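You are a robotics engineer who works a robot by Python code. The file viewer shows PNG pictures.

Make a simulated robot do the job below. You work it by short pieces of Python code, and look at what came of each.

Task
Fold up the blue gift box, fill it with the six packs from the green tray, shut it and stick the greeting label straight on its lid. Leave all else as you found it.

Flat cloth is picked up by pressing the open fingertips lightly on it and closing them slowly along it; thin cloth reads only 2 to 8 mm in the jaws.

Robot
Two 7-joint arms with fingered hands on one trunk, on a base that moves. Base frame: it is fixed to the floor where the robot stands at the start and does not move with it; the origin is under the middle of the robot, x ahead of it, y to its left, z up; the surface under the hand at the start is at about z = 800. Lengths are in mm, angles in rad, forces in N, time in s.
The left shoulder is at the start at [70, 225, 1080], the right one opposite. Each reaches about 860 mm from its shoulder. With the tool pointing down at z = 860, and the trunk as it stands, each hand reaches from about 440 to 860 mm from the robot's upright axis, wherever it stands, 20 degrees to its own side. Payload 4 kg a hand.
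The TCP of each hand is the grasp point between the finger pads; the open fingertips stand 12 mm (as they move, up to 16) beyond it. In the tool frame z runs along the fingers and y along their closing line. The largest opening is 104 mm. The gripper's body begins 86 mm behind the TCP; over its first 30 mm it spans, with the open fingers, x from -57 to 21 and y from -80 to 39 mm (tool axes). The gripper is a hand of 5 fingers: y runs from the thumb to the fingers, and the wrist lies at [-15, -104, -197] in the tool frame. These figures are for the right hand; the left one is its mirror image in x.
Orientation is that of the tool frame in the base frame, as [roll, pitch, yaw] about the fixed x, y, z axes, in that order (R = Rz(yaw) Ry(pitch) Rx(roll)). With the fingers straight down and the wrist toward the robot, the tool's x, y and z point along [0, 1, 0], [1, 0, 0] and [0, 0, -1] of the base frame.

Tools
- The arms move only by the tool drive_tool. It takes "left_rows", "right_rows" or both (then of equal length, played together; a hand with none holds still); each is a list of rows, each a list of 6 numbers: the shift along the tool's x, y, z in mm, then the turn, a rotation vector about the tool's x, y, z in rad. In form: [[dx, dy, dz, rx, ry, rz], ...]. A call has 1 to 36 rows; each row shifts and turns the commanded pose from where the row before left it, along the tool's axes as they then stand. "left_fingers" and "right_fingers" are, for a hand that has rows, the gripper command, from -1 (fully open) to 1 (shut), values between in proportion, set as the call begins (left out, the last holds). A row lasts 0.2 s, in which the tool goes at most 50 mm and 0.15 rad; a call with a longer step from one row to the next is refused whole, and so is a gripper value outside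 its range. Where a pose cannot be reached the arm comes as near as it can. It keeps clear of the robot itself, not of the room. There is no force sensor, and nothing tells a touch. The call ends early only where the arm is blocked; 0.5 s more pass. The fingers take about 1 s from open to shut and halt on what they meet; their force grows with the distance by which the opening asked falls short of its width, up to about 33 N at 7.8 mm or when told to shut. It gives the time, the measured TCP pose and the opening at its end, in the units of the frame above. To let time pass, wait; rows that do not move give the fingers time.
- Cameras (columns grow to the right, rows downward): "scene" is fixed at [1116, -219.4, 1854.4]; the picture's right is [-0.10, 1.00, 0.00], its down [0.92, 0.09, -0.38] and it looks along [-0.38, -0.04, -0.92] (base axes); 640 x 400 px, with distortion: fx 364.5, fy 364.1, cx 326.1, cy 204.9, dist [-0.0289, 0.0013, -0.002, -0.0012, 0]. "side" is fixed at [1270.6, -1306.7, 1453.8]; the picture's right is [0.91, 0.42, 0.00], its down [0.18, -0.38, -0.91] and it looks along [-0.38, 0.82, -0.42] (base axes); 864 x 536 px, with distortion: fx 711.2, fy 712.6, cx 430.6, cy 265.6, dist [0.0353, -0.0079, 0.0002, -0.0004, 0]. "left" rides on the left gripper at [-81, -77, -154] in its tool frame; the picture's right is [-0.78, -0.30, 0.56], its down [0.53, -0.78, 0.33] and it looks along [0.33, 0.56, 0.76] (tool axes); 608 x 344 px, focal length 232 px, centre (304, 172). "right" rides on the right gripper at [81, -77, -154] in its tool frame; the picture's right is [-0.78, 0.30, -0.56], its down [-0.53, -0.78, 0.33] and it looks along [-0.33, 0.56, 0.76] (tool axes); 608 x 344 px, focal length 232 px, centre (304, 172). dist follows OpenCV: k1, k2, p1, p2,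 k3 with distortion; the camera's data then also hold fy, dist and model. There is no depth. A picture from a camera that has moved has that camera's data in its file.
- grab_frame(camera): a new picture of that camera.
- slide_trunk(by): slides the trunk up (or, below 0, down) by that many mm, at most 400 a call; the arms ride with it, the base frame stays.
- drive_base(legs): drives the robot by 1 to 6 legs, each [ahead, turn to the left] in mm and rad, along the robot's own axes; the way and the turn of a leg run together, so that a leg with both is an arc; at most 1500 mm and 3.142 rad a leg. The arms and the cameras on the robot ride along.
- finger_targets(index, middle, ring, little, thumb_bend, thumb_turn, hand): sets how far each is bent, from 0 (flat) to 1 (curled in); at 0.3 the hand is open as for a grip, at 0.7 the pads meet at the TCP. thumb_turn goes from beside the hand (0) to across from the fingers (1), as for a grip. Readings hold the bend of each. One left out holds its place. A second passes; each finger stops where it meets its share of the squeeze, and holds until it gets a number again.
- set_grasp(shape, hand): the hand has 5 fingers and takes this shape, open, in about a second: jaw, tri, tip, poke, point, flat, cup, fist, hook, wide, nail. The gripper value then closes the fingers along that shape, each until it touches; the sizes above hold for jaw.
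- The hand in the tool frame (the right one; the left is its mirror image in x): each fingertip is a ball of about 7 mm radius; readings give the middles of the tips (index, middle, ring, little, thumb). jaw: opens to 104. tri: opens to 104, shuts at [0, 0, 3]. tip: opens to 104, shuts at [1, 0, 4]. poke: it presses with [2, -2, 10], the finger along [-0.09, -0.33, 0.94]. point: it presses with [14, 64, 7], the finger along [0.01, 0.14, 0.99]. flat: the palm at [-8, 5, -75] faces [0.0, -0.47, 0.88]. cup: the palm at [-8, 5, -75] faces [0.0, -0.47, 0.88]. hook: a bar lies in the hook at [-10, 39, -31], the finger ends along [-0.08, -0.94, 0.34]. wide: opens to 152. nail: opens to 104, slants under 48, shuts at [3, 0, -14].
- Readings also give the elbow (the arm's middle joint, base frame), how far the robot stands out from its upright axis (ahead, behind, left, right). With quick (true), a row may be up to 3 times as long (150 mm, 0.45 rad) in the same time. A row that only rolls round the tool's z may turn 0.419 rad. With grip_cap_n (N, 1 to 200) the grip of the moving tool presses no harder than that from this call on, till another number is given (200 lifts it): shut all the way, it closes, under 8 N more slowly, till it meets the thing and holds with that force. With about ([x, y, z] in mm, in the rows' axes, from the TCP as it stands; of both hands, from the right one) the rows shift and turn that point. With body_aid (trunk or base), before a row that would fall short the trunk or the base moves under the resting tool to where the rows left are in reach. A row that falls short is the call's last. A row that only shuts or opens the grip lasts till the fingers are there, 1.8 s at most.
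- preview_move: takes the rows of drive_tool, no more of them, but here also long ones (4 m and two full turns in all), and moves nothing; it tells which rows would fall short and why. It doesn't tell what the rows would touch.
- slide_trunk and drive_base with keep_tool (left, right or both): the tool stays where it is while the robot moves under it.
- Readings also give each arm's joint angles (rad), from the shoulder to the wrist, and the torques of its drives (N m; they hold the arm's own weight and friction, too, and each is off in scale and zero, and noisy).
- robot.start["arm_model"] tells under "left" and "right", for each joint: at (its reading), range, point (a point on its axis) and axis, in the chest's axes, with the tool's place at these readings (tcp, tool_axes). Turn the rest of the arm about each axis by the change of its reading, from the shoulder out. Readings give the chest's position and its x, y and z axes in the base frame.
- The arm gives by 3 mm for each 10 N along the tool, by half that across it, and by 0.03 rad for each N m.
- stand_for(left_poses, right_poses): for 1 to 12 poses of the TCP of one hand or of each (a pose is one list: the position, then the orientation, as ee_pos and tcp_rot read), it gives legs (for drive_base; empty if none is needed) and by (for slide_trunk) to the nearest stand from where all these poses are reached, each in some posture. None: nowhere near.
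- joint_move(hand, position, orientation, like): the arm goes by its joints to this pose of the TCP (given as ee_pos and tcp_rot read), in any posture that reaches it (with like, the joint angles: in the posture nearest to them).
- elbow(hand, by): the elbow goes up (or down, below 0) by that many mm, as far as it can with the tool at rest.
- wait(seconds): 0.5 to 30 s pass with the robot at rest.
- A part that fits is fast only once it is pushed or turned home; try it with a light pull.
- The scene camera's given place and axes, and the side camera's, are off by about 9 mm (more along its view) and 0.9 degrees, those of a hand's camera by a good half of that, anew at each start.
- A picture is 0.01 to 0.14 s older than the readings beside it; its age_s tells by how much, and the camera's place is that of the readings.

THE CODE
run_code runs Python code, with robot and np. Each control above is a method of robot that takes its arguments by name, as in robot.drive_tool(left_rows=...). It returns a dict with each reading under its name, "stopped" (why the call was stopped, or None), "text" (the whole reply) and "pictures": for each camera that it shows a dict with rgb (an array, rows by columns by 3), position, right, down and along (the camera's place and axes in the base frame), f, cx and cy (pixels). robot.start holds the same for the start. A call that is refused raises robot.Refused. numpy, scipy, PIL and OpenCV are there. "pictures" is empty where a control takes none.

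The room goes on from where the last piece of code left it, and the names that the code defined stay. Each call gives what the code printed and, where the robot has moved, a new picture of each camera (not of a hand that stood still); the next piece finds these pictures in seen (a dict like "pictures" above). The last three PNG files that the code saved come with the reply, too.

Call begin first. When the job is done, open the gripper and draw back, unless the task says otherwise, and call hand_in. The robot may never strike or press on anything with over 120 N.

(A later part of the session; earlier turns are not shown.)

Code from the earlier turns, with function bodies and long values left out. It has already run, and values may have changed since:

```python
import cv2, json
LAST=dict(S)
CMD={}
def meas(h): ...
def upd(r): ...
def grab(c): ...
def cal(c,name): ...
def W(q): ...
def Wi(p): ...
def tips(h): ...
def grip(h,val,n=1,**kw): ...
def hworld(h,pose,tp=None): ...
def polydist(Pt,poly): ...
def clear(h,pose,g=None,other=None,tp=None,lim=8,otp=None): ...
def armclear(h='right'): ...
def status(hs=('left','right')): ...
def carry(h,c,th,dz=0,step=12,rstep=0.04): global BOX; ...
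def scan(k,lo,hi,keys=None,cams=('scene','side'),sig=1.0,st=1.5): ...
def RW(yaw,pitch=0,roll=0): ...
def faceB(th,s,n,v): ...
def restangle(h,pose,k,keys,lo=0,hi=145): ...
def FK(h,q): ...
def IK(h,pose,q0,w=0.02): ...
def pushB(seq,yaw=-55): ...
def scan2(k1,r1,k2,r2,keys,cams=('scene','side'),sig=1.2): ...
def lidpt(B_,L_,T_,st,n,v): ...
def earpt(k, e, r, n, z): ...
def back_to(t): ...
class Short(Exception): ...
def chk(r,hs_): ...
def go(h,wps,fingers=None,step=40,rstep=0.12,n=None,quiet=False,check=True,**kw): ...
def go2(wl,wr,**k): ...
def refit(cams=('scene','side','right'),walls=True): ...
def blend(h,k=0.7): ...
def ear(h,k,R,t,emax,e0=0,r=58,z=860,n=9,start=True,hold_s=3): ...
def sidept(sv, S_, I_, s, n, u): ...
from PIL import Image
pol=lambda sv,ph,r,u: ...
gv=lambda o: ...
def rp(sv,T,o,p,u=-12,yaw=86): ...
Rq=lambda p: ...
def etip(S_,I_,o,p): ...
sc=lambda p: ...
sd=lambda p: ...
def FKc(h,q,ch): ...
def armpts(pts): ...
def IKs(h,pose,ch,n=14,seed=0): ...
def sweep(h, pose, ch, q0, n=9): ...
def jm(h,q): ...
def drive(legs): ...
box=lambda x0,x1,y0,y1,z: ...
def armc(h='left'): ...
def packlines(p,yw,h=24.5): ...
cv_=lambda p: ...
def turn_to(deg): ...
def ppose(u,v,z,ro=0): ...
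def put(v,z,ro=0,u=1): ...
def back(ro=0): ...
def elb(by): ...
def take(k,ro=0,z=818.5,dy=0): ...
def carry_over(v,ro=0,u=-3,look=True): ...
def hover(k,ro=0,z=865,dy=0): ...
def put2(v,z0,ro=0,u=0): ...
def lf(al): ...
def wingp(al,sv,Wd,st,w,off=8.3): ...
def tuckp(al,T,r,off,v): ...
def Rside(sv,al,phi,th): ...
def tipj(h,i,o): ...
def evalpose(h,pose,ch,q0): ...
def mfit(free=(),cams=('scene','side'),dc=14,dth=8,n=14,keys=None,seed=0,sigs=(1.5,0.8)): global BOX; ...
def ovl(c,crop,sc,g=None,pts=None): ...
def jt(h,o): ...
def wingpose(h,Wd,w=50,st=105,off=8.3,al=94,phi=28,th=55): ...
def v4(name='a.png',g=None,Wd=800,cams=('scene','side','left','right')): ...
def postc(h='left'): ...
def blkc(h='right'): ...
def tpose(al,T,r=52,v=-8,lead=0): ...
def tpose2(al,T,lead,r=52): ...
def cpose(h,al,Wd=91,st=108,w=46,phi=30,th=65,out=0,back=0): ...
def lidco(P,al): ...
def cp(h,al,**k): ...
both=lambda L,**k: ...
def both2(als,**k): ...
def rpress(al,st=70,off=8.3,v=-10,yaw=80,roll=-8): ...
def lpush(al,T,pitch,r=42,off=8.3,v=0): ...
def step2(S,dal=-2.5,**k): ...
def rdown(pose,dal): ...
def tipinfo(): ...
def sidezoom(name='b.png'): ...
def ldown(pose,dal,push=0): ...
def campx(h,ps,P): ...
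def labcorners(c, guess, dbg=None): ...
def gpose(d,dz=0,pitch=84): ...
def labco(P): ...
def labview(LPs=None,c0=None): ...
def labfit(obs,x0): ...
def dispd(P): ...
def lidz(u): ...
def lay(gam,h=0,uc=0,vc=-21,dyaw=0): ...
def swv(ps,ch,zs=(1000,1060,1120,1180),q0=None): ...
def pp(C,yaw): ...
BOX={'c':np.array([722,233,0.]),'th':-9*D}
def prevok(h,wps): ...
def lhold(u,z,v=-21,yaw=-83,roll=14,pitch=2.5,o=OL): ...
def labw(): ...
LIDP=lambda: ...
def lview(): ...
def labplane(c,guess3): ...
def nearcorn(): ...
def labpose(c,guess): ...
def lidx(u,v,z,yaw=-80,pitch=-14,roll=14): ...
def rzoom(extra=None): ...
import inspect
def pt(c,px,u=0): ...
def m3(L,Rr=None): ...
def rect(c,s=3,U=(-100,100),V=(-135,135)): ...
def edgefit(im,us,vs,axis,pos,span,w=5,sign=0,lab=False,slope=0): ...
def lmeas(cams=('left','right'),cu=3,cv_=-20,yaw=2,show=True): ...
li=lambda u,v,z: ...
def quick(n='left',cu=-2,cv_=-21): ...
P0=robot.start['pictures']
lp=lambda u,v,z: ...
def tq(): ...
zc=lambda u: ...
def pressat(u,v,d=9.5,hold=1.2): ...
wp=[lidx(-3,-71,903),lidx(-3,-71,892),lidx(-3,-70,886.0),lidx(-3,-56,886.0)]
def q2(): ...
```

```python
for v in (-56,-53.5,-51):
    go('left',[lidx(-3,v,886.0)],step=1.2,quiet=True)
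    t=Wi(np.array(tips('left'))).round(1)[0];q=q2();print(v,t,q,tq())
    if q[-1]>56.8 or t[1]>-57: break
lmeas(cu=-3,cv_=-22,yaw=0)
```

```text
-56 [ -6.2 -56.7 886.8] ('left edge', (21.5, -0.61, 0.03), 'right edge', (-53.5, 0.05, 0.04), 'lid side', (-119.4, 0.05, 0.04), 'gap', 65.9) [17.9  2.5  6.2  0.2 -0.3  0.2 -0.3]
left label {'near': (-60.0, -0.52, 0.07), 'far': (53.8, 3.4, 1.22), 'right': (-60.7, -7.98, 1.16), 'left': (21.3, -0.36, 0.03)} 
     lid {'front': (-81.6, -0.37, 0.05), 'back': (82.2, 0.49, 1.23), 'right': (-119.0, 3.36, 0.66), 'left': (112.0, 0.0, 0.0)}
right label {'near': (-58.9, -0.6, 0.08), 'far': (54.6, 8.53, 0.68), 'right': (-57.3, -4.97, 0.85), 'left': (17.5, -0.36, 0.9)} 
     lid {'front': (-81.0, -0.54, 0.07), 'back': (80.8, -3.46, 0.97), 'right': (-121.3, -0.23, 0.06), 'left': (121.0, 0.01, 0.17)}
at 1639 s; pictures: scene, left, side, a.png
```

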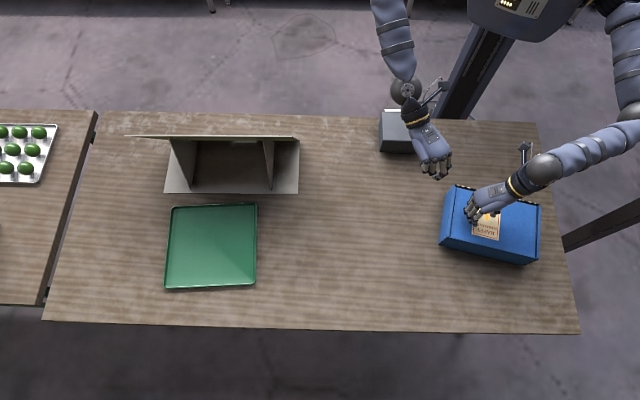

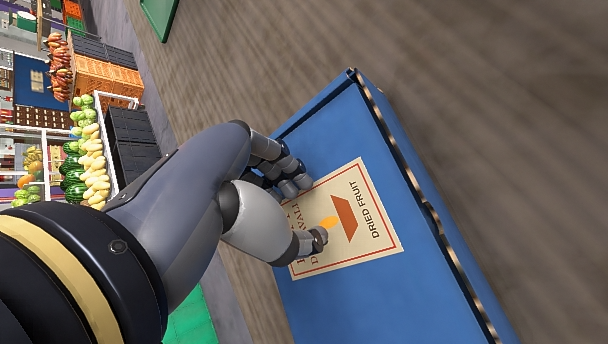

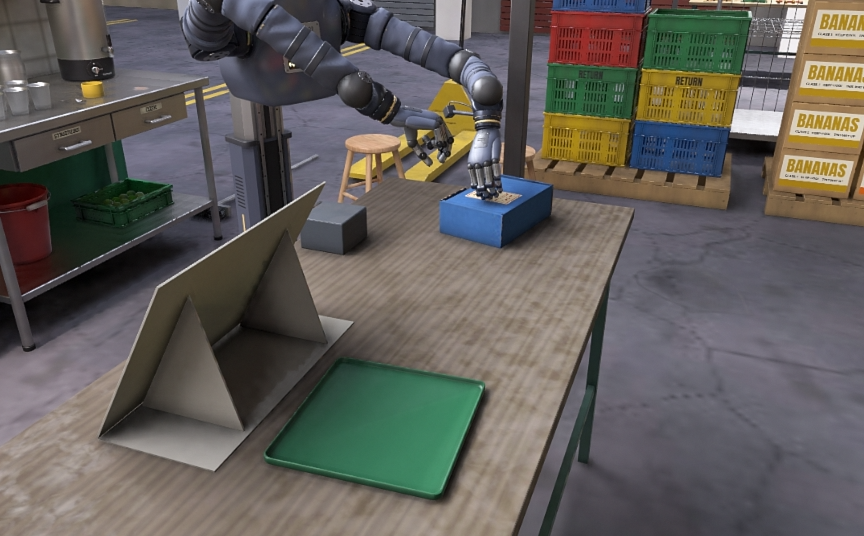

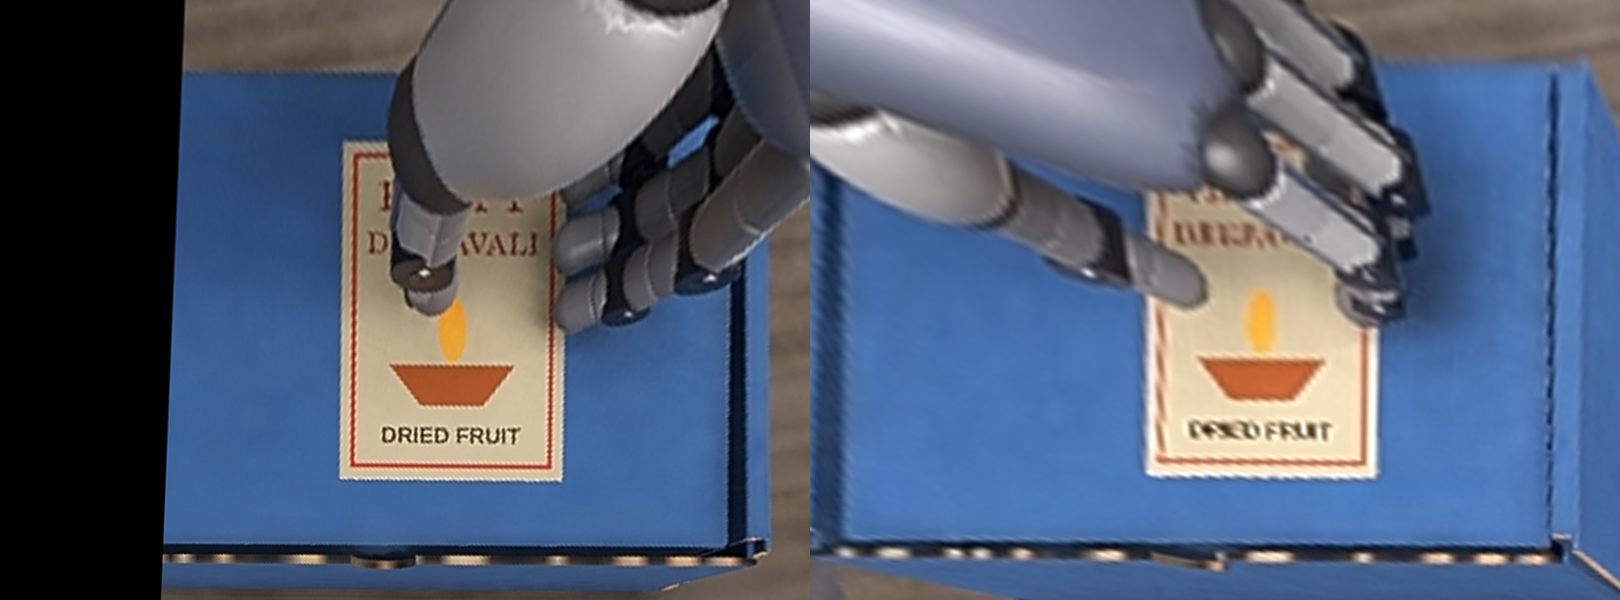

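```python
go('left',[lidx(-3,-59,893)],step=2,quiet=True);go('left',[lidx(-3,-59,905),li(30,47,915)],step=15,quiet=True)
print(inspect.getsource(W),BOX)
c_new=W((-0.5,7.2,0))[:2];BOX['c']=np.array(c_new);print(BOX)
lmeas(cu=-2,cv_=-22,yaw=0,show=False)
for u,v in [(16,4),(16,-22),(16,-48),(-20,-48),(-20,-22),(-20,4)]:
    pressat(u,v,d=10.5)
go('left',[lp(-20,4,905),li(30,40,915)],step=15)
lmeas(cu=-2,cv_=-22,yaw=0)
```

```text
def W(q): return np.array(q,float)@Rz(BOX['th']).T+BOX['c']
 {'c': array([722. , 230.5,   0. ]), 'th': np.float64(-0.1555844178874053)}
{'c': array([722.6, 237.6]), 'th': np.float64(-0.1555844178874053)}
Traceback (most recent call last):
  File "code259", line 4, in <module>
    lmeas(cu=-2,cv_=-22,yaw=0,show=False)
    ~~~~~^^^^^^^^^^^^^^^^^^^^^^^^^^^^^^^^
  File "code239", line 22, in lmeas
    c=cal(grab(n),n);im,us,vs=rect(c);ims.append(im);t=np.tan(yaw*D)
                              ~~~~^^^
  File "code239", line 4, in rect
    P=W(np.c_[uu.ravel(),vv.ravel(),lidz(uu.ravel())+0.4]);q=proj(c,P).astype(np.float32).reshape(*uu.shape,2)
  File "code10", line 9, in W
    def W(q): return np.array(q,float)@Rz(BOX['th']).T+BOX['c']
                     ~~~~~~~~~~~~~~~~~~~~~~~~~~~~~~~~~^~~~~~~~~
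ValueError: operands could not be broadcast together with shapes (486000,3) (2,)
at 1642 s; pictures: scene, left, side
```

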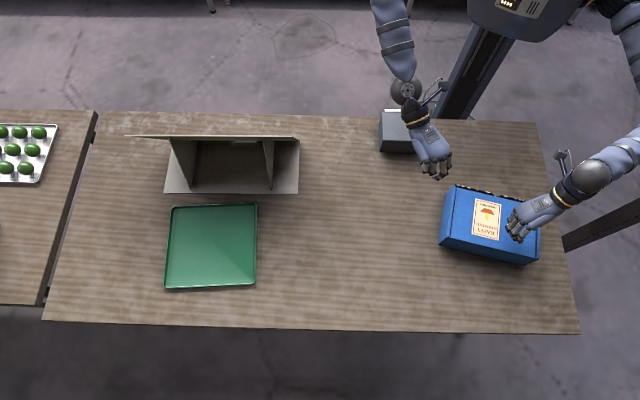

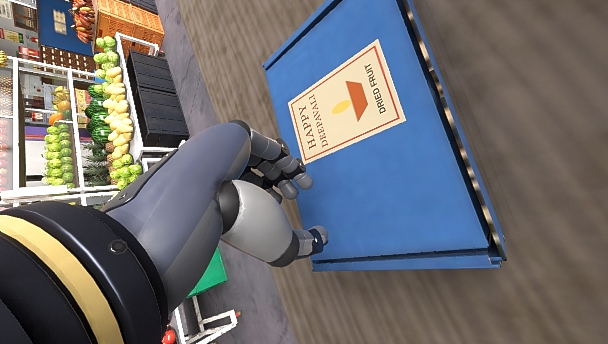

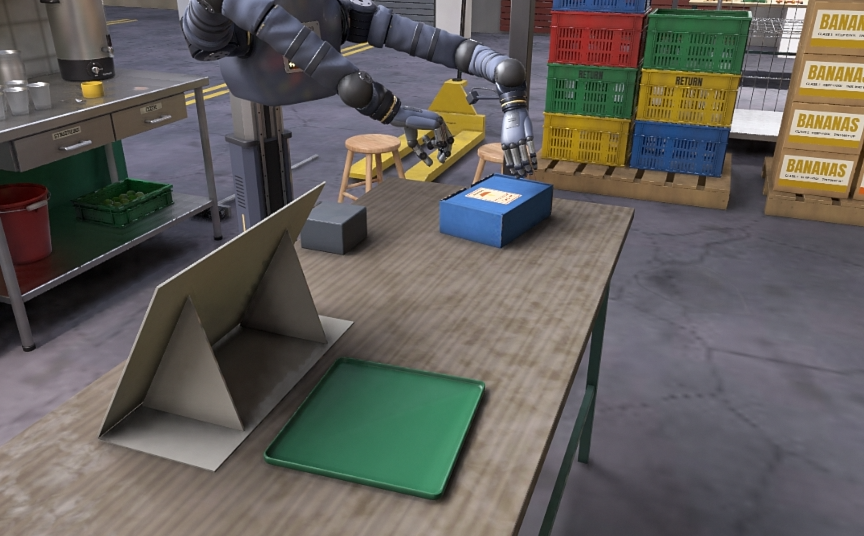

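```python
BOX['c']=np.array([722.6,237.6,0.])
lmeas(cu=-2,cv_=-22,yaw=0,show=False)
for u,v in [(16,4),(16,-22),(16,-48),(-20,-48),(-20,-22),(-20,4)]:
    pressat(u,v,d=10.5)
go('left',[lp(-20,4,905),li(30,40,915)],step=15)
lmeas(cu=-2,cv_=-22,yaw=0)
```

```text
left label {'near': (-59.6, -0.56, 0.06), 'far': (52.7, -0.48, 0.04), 'right': (-57.3, -0.95, 0.04), 'left': (17.4, -0.79, 0.06)} 
     lid {'front': (-81.1, -0.27, 0.03), 'back': (77.2, -0.44, 0.1), 'right': (-112.7, -0.33, 0.05), 'left': (117.5, -0.24, 0.07)}
right label {'near': (-58.4, -0.88, 0.07), 'far': (56.5, -0.81, 0.06), 'right': (-61.4, -0.11, 0.07), 'left': (15.5, 0.01, 0.08)} 
     lid {'front': (-80.5, -0.52, 0.07), 'back': (80.4, -0.23, 0.14), 'right': (-118.1, -0.27, 0.1), 'left': (116.8, 0.39, 0.09)}
(16, 4) [ 13.8   4.4 888.4] dz 9.9 dtau [8.  4.8]
(16, -22) [ 13.5 -22.6 887.3] dz 9.2 dtau [7.9 4.9]
(16, -48) [ 12.6 -48.5 887.6] dz 8.8 dtau [6.8 4.8]
(-20, -48) [-22.2 -47.9 886.2] dz 8.7 dtau [6.3 4.4]
(-20, -22) [-22.3 -20.6 886.5] dz 8.7 dtau [6.5 4.7]
(-20, 4) [-19.1   4.7 887.9] dz 9.8 dtau [6.4 4.3]
L [ 25.4  63.5 928.3] err [-1.3  1.4  2. ] [ 0.2  0.1 -0.2] j [ 1.2  0.7 -1.2  1.4  1.2 -1.1 -0.6] elb [ 505.  582. 1130.] 
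left label {'near': (-58.6, -0.57, 0.04), 'far': (54.7, -0.61, 0.05), 'right': (-59.3, -1.17, 0.07), 'left': (16.1, -0.81, 0.07)} 
     lid {'front': (-80.3, -0.42, 0.03), 'back': (78.5, -1.03, 0.19), 'right': (-114.6, -1.02, 0.07), 'left': (117.0, -0.31, 0.05)}
right label {'near': (-58.3, -0.91, 0.08), 'far': (56.6, -0.89, 0.07), 'right': (-61.3, -0.26, 0.07), 'left': (15.5, -0.05, 0.09)} 
     lid {'front': (-80.5, -0.53, 0.05), 'back': (79.9, -1.09, 0.18), 'right': (-118.1, -0.55, 0.11), 'left': (116.9, 0.19, 0.1)}
at 1685 s; pictures: scene, side, a.png
```

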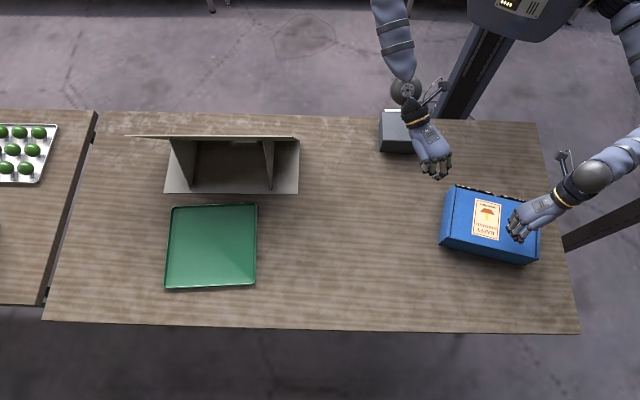

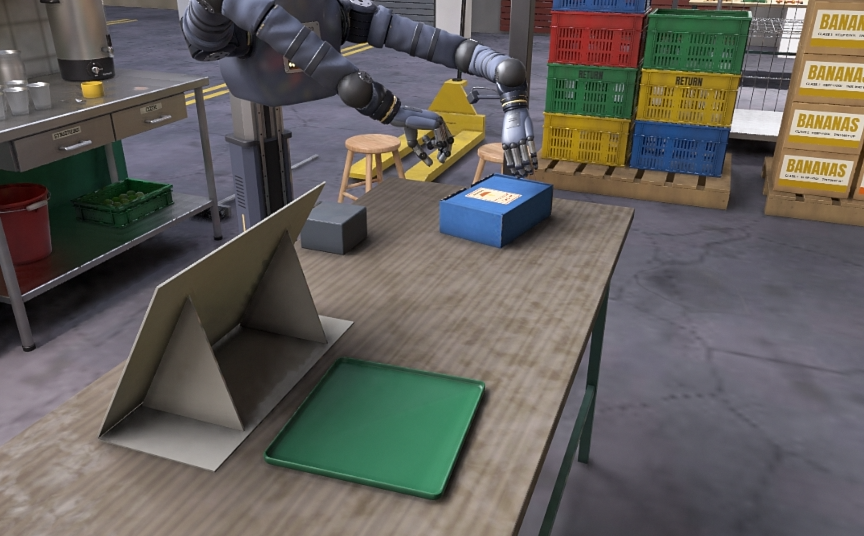

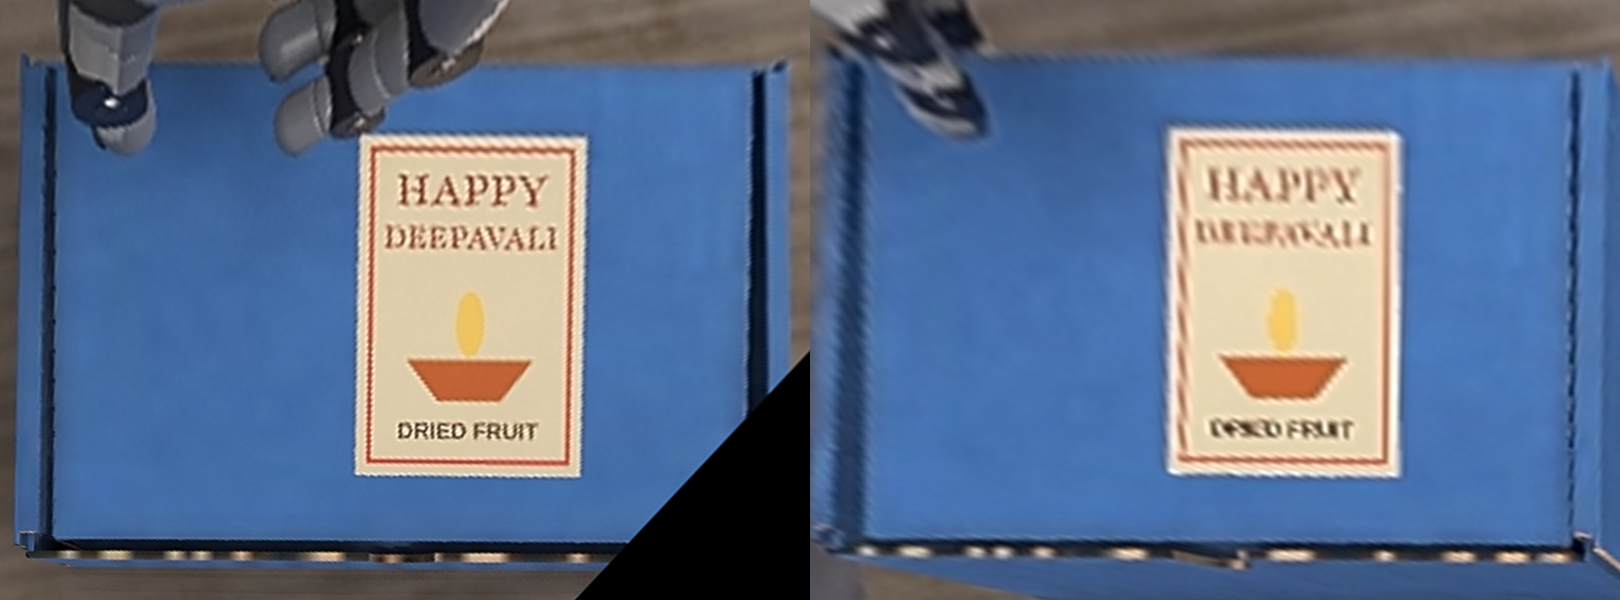

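```python
wp=[li(46,29,903),li(46,29,893),li(46,28,886.9),li(46,10,886.9)]
assert prevok('left',wp)
go('left',wp[:2],step=8,quiet=True);go('left',wp[2:3],step=1.5,quiet=True)
for v in (19,15,11):
    go('left',[li(46,v,886.8)],step=1.2,quiet=True);print(v,Wi(np.array(tips('left'))).round(1)[0])
go('left',[li(46,15,894)],step=2,quiet=True);go('left',[li(46,15,905),li(30,40,915)],step=12,quiet=True)
lmeas(cu=-2,cv_=-23,yaw=-1)
```

```text
every row is in reach
left fingertips at the last pose, as now bent (base frame): [[769.0, 242.0, 889.0], [785.0, 243.0, 894.0], [801.0, 243.0, 902.0], [811.0, 239.0, 917.0], [766.0, 289.0, 903.0]]
19 [ 45.1  21.  889.8]
15 [ 44.8  16.3 887.7]
11 [ 45.   12.5 889.1]
left label {'near': (-58.5, -0.45, 0.05), 'far': (54.5, -0.48, 0.04), 'right': (-59.1, -0.98, 0.08), 'left': (16.1, -0.71, 0.05)} 
     lid {'front': (-80.1, -0.29, 0.04), 'back': (78.3, -1.01, 0.15), 'right': (-114.2, -0.92, 0.08), 'left': (116.7, -0.24, 0.05)}
right label {'near': (-58.3, -0.75, 0.08), 'far': (56.6, -0.85, 0.08), 'right': (-61.5, -0.22, 0.08), 'left': (15.4, 0.07, 0.07)} 
     lid {'front': (-80.4, -0.52, 0.06), 'back': (80.0, -1.16, 0.17), 'right': (-118.1, -0.5, 0.11), 'left': (116.7, 0.31, 0.08)}
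at 1695 s; pictures: scene, side, a.png
```

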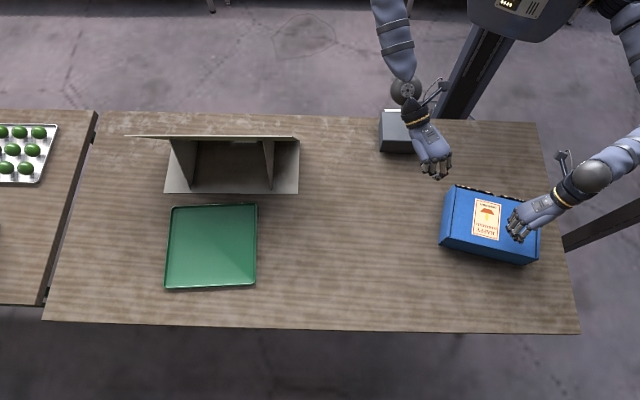

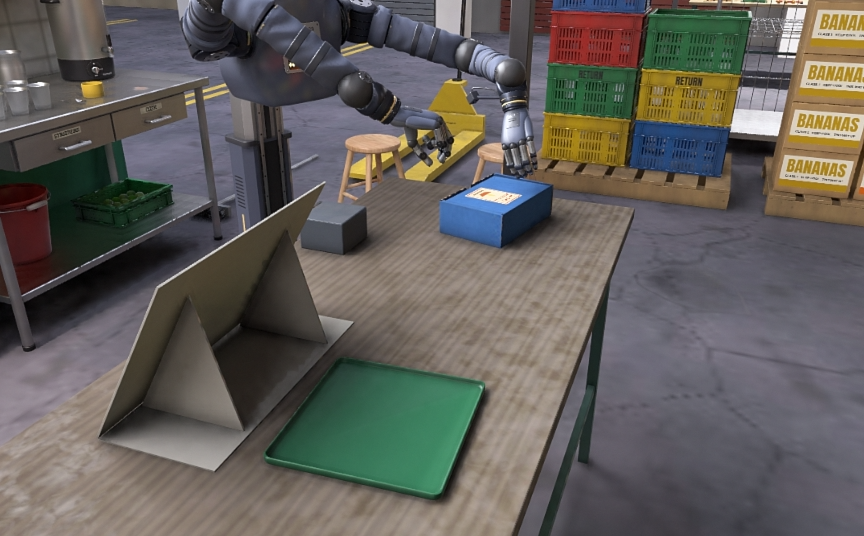

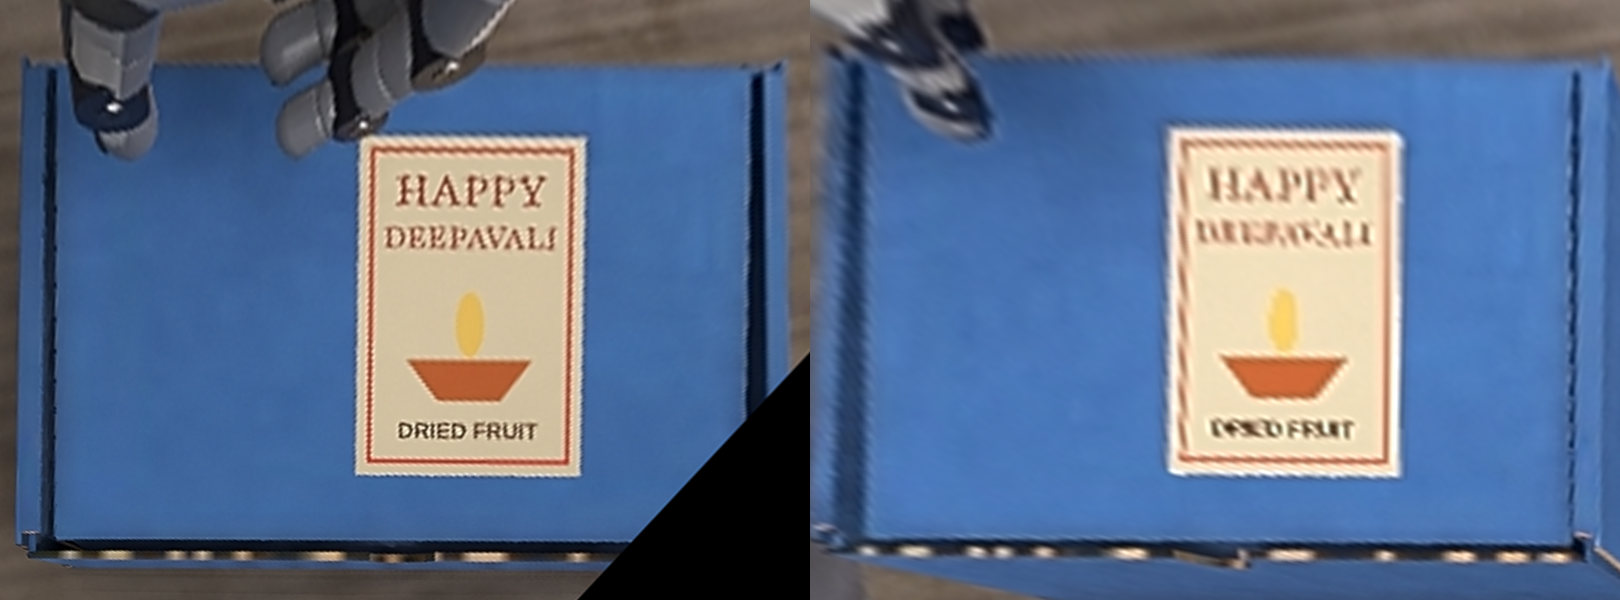

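```python
wp=[li(60,0,905),li(68,-45,900),li(68,-45,893),li(67,-45,887.5),li(50,-45,887.1)]
assert prevok('left',wp)
go('left',wp[:2],step=15,quiet=True);go('left',wp[2:3],step=3,quiet=True);go('left',wp[3:4],step=1.5,quiet=True)
for u in (60,55,50):
    go('left',[li(u,-45,887.2)],step=1.2,quiet=True);print(u,Wi(np.array(tips('left'))).round(1)[0])
go('left',[li(52,-45,894)],step=2,quiet=True);go('left',[li(52,-45,905),li(30,40,915)],step=12,quiet=True)
lmeas(cu=-4,cv_=-23,yaw=-1)
```

```text
every row is in reach
left fingertips at the last pose, as now bent (base frame): [[764.0, 187.0, 889.0], [780.0, 189.0, 894.0], [795.0, 189.0, 903.0], [806.0, 185.0, 917.0], [760.0, 234.0, 904.0]]
60 [ 59.1 -41.9 887.8]
55 [ 53.5 -44.4 888.9]
50 [ 49.3 -41.7 888.4]
left label {'near': (-61.4, -0.69, 0.06), 'far': (51.2, -0.78, 0.04), 'right': (-60.9, -1.26, 0.07), 'left': (14.1, -1.04, 0.06)} 
     lid {'front': (-82.8, -0.56, 0.06), 'back': (77.0, -0.4, 0.09), 'right': (-115.8, -1.18, 0.07), 'left': (114.5, -0.49, 0.07)}
right label {'near': (-58.9, -0.86, 0.08), 'far': (55.9, -1.02, 0.07), 'right': (-61.5, -0.64, 0.07), 'left': (15.3, -0.13, 0.08)} 
     lid {'front': (-80.9, -0.7, 0.07), 'back': (79.2, -0.79, 0.12), 'right': (-118.2, -0.59, 0.11), 'left': (116.9, 0.3, 0.1)}
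at 1706 s; pictures: scene, side, a.png
```

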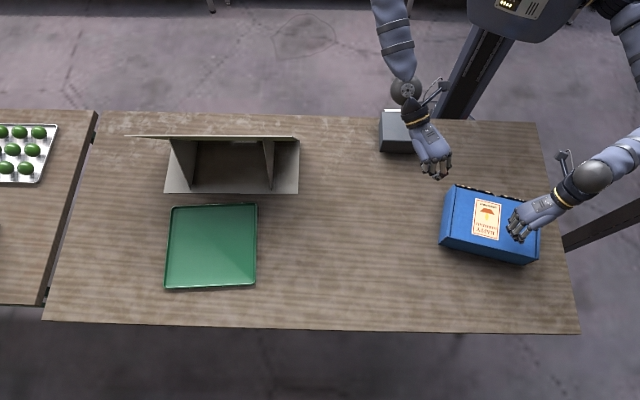

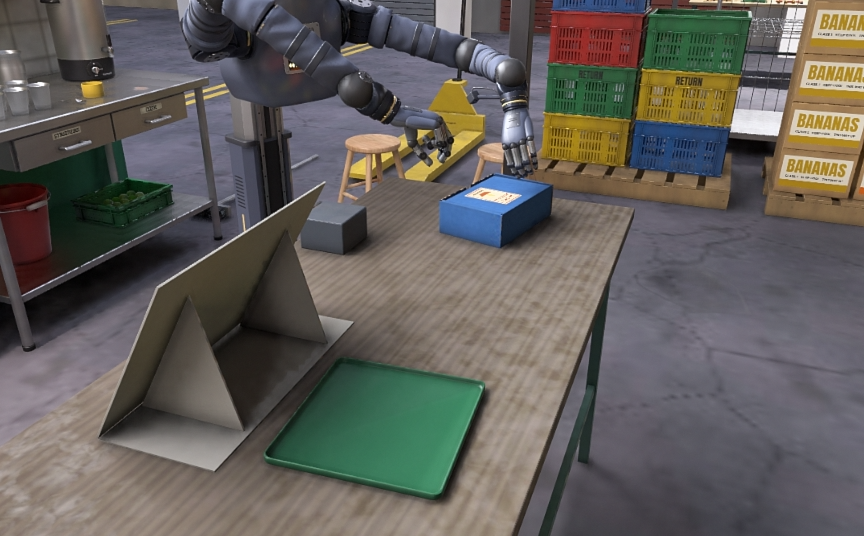

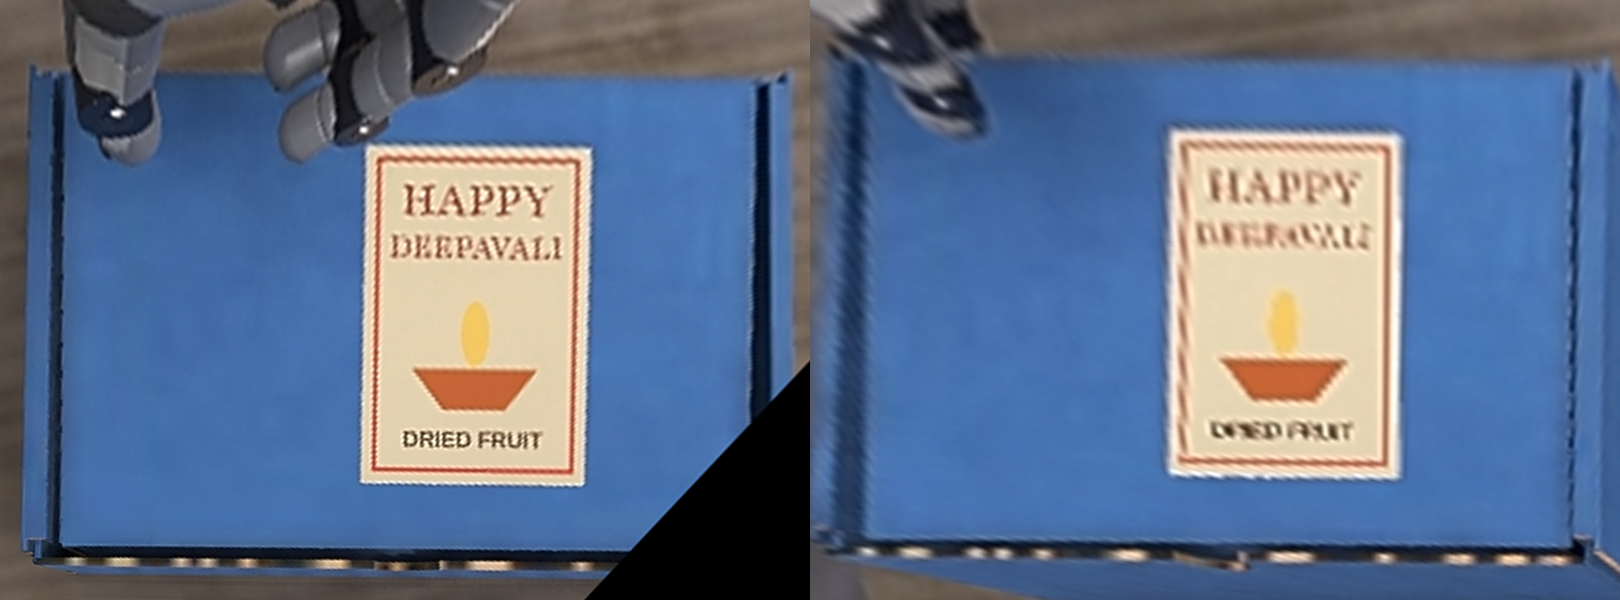

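```python
wp=[li(0,50,960),li(-60,60,1020)]
assert prevok('left',wp)
go('left',wp,step=30)
grip('left',-1);grip('right',-1)
print(np.round(tips('right')),np.round(tips('left')),LAST['left_opening'],LAST['right_opening'],LAST['robot x, y, heading'],LAST['stands out'])
```

```text
every row is in reach
left fingertips at the last pose, as now bent (base frame): [[673.0, 308.0, 1022.0], [689.0, 310.0, 1027.0], [704.0, 310.0, 1036.0], [715.0, 306.0, 1050.0], [669.0, 355.0, 1036.0]]
L [ -64.3   84.3 1032.8] err [-1.1  2.2  1.5] [-0.   0.  -0.1] j [ 1.3  0.9 -1.1  1.9  1.3 -1.3 -0.3] elb [ 482.  647. 1172.] 
[[ 691.   68. 1025.]
 [ 703.   55. 1024.]
 [ 645.   -6. 1061.]
 [ 650.  -17. 1065.]
 [ 607.   -4.  990.]] [[ 678.  276. 1014.]
 [ 694.  276. 1019.]
 [ 710.  277. 1027.]
 [ 718.  276. 1049.]
 [ 662.  389. 1046.]] 101.7 97.7 [72.6, 274.5, -0.31] [678.0, 270.0, 559.0, 434.0]
at 1714 s; pictures: scene, right, left, side
```

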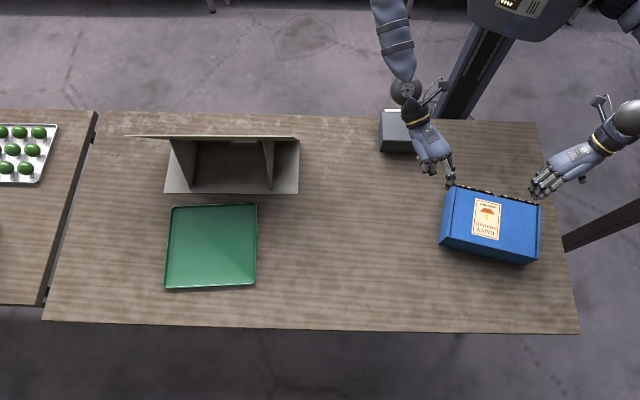

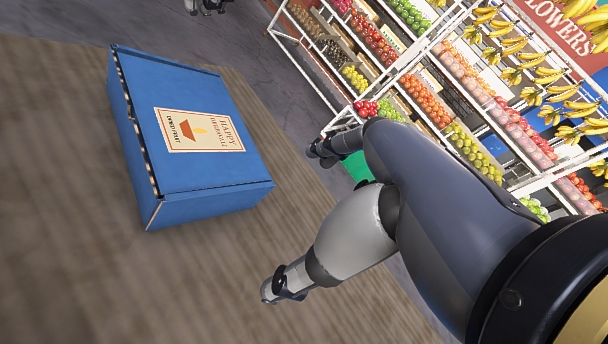

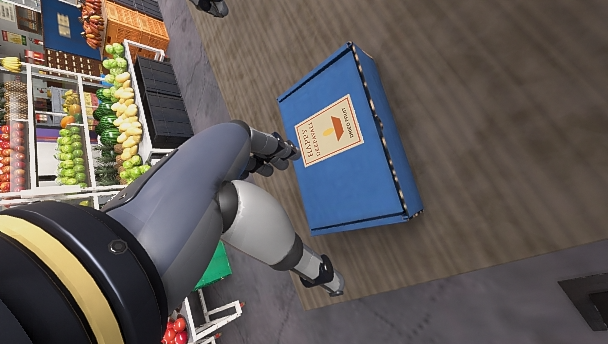

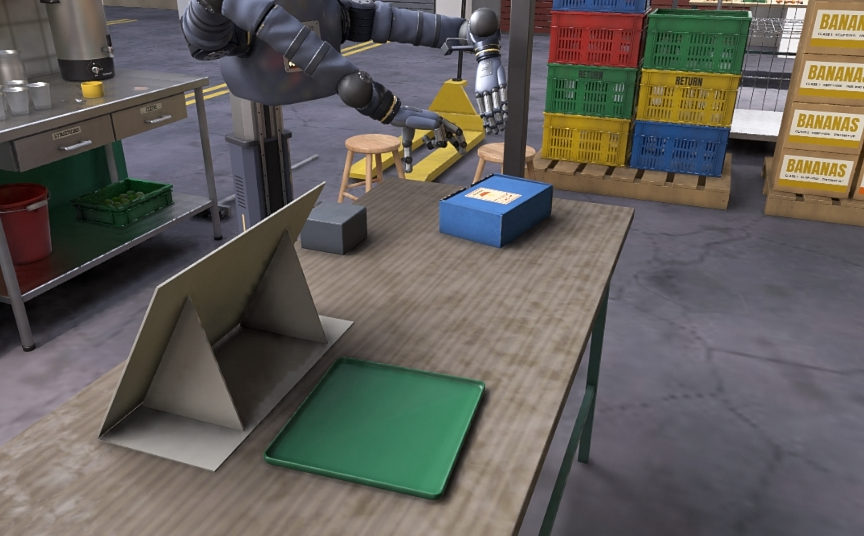

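```python
drive([[-180,0]])
upd(robot.wait(seconds=10))
sc=grab('scene');sd=grab('side')
a=np.hstack([P0['scene']['rgb'],sc['rgb']]);b=np.hstack([P0['side']['rgb'],sd['rgb']])
a=cv2.resize(a,(b.shape[1],int(a.shape[0]*b.shape[1]/a.shape[1])),interpolation=cv2.INTER_CUBIC)
Image.fromarray(np.vstack([a,b])).save('a.png')
sidezoom()
cl=grab('left');cr=grab('right')
Image.fromarray(np.vstack([cv2.resize(x['rgb'],None,fx=2.4,fy=2.4,interpolation=cv2.INTER_CUBIC) for x in (cl,cr)])).save('c.png')
```

```text
[-97.6, 328.1, -0.321] None
at 1730 s; pictures: scene, right, left, side, a.png, b.png, c.png
```

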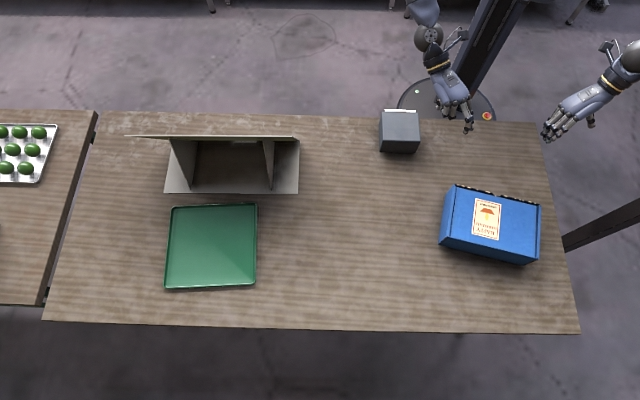

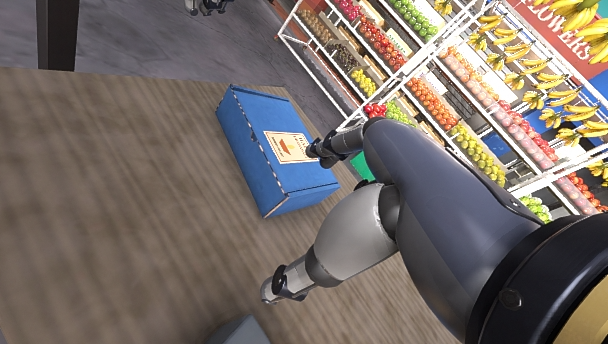

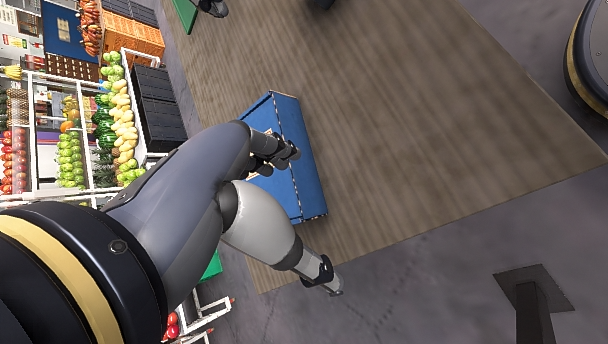

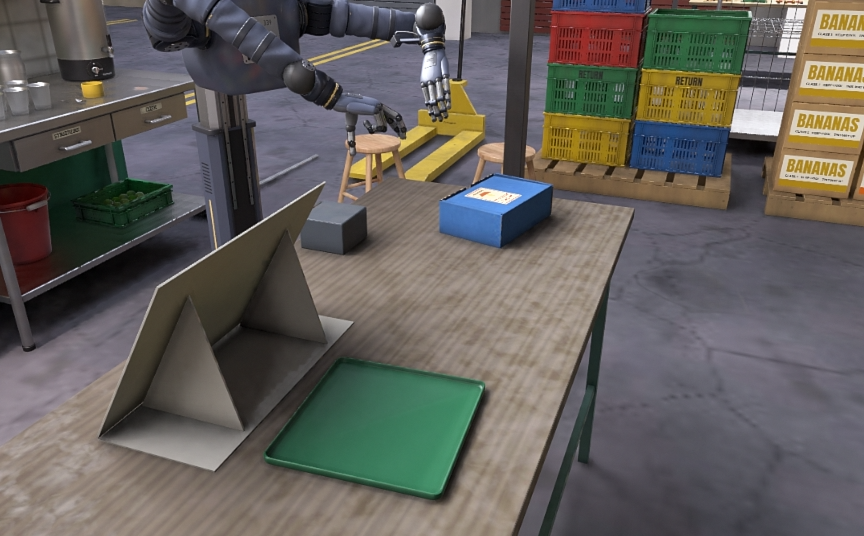

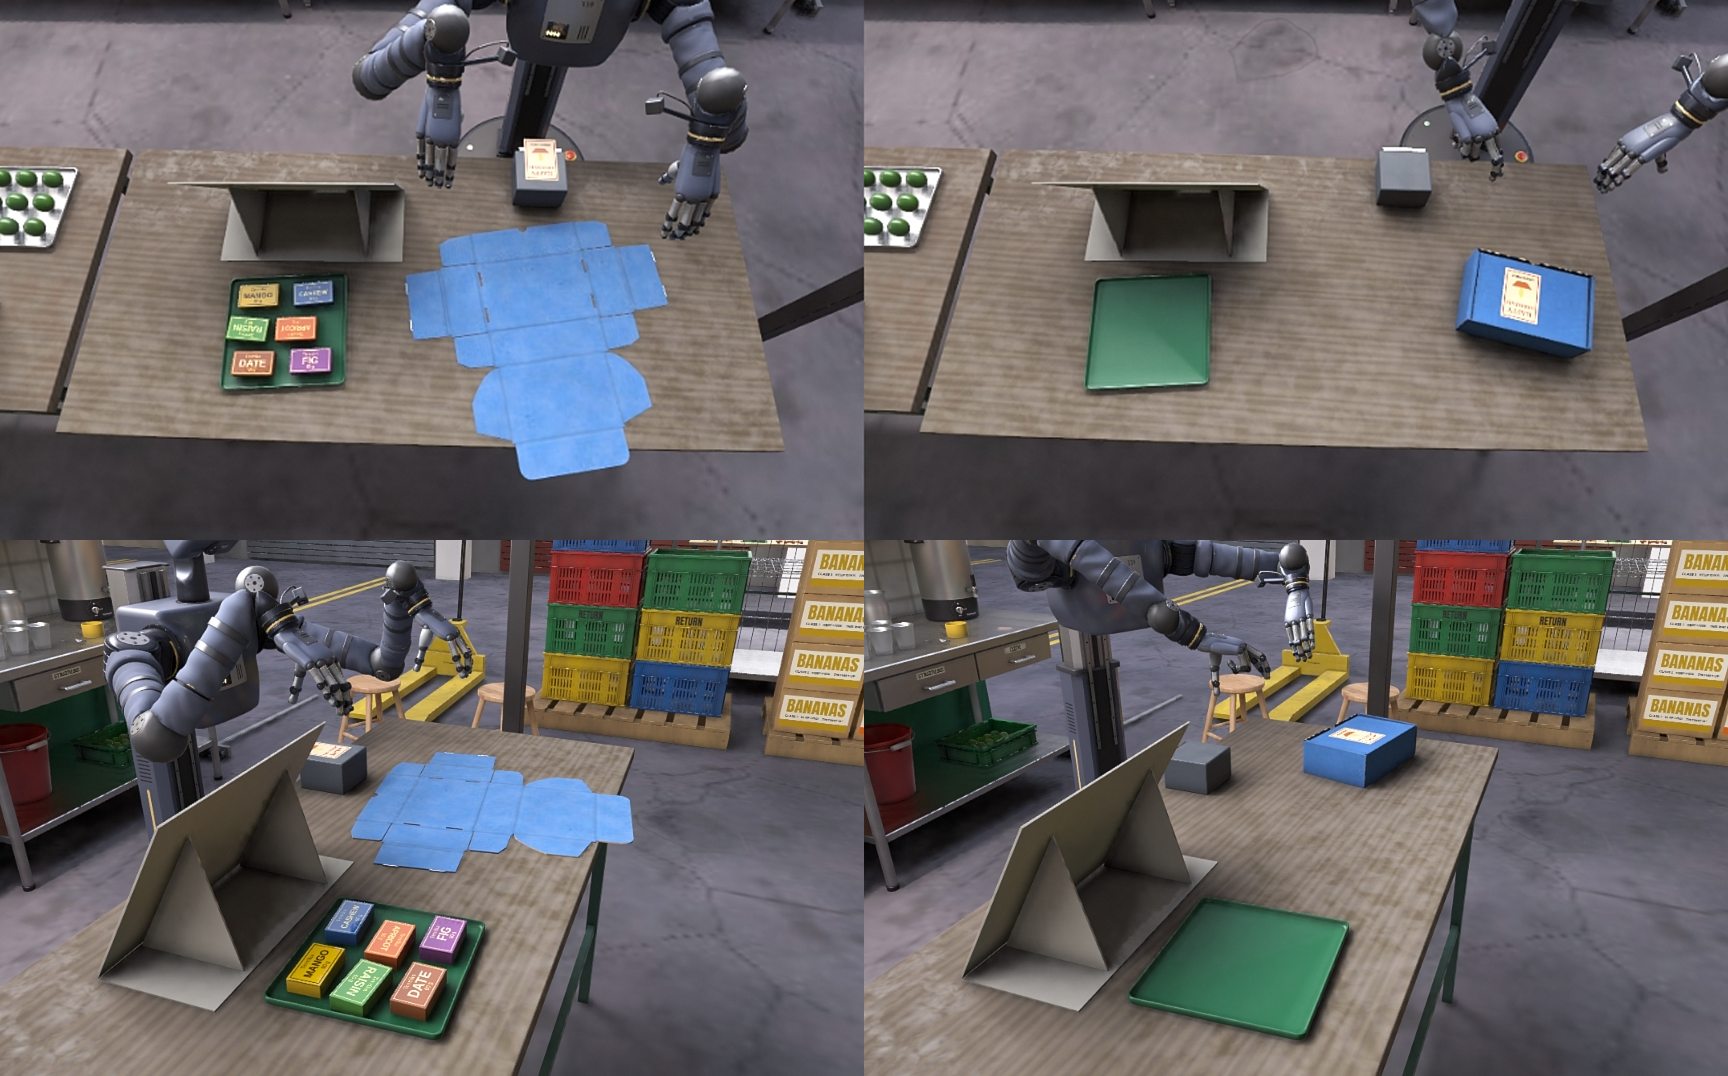

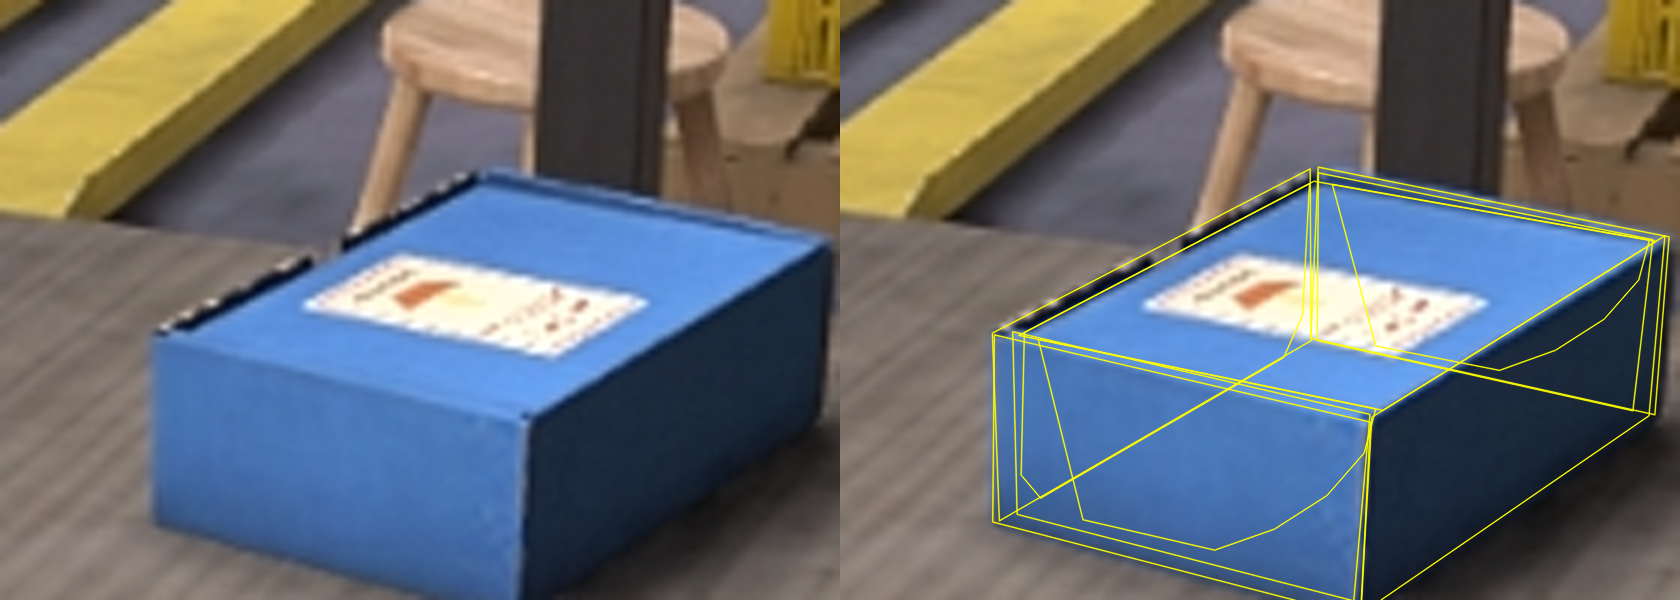

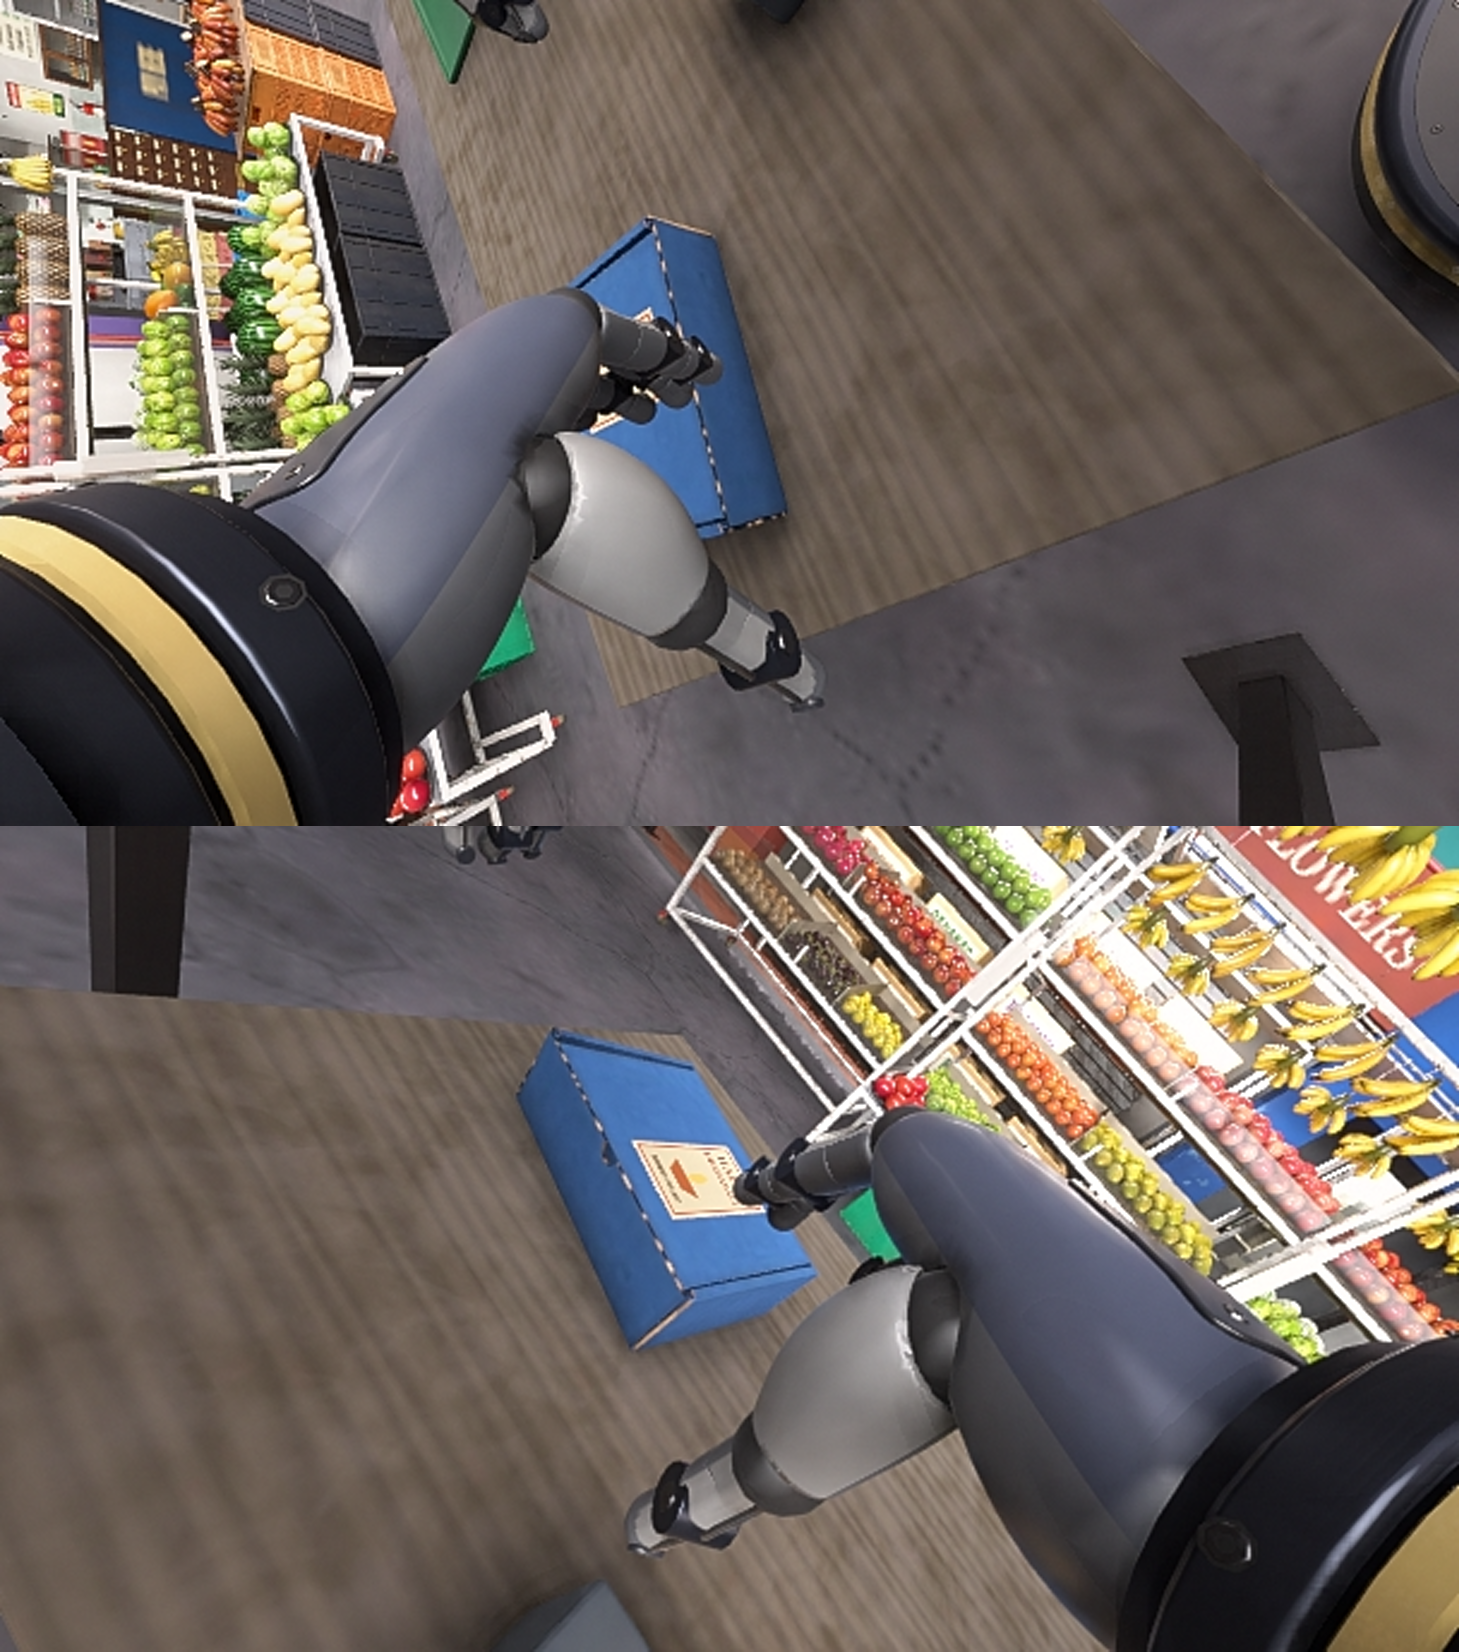

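Request:
hand_in()

```text
Handed in.
```

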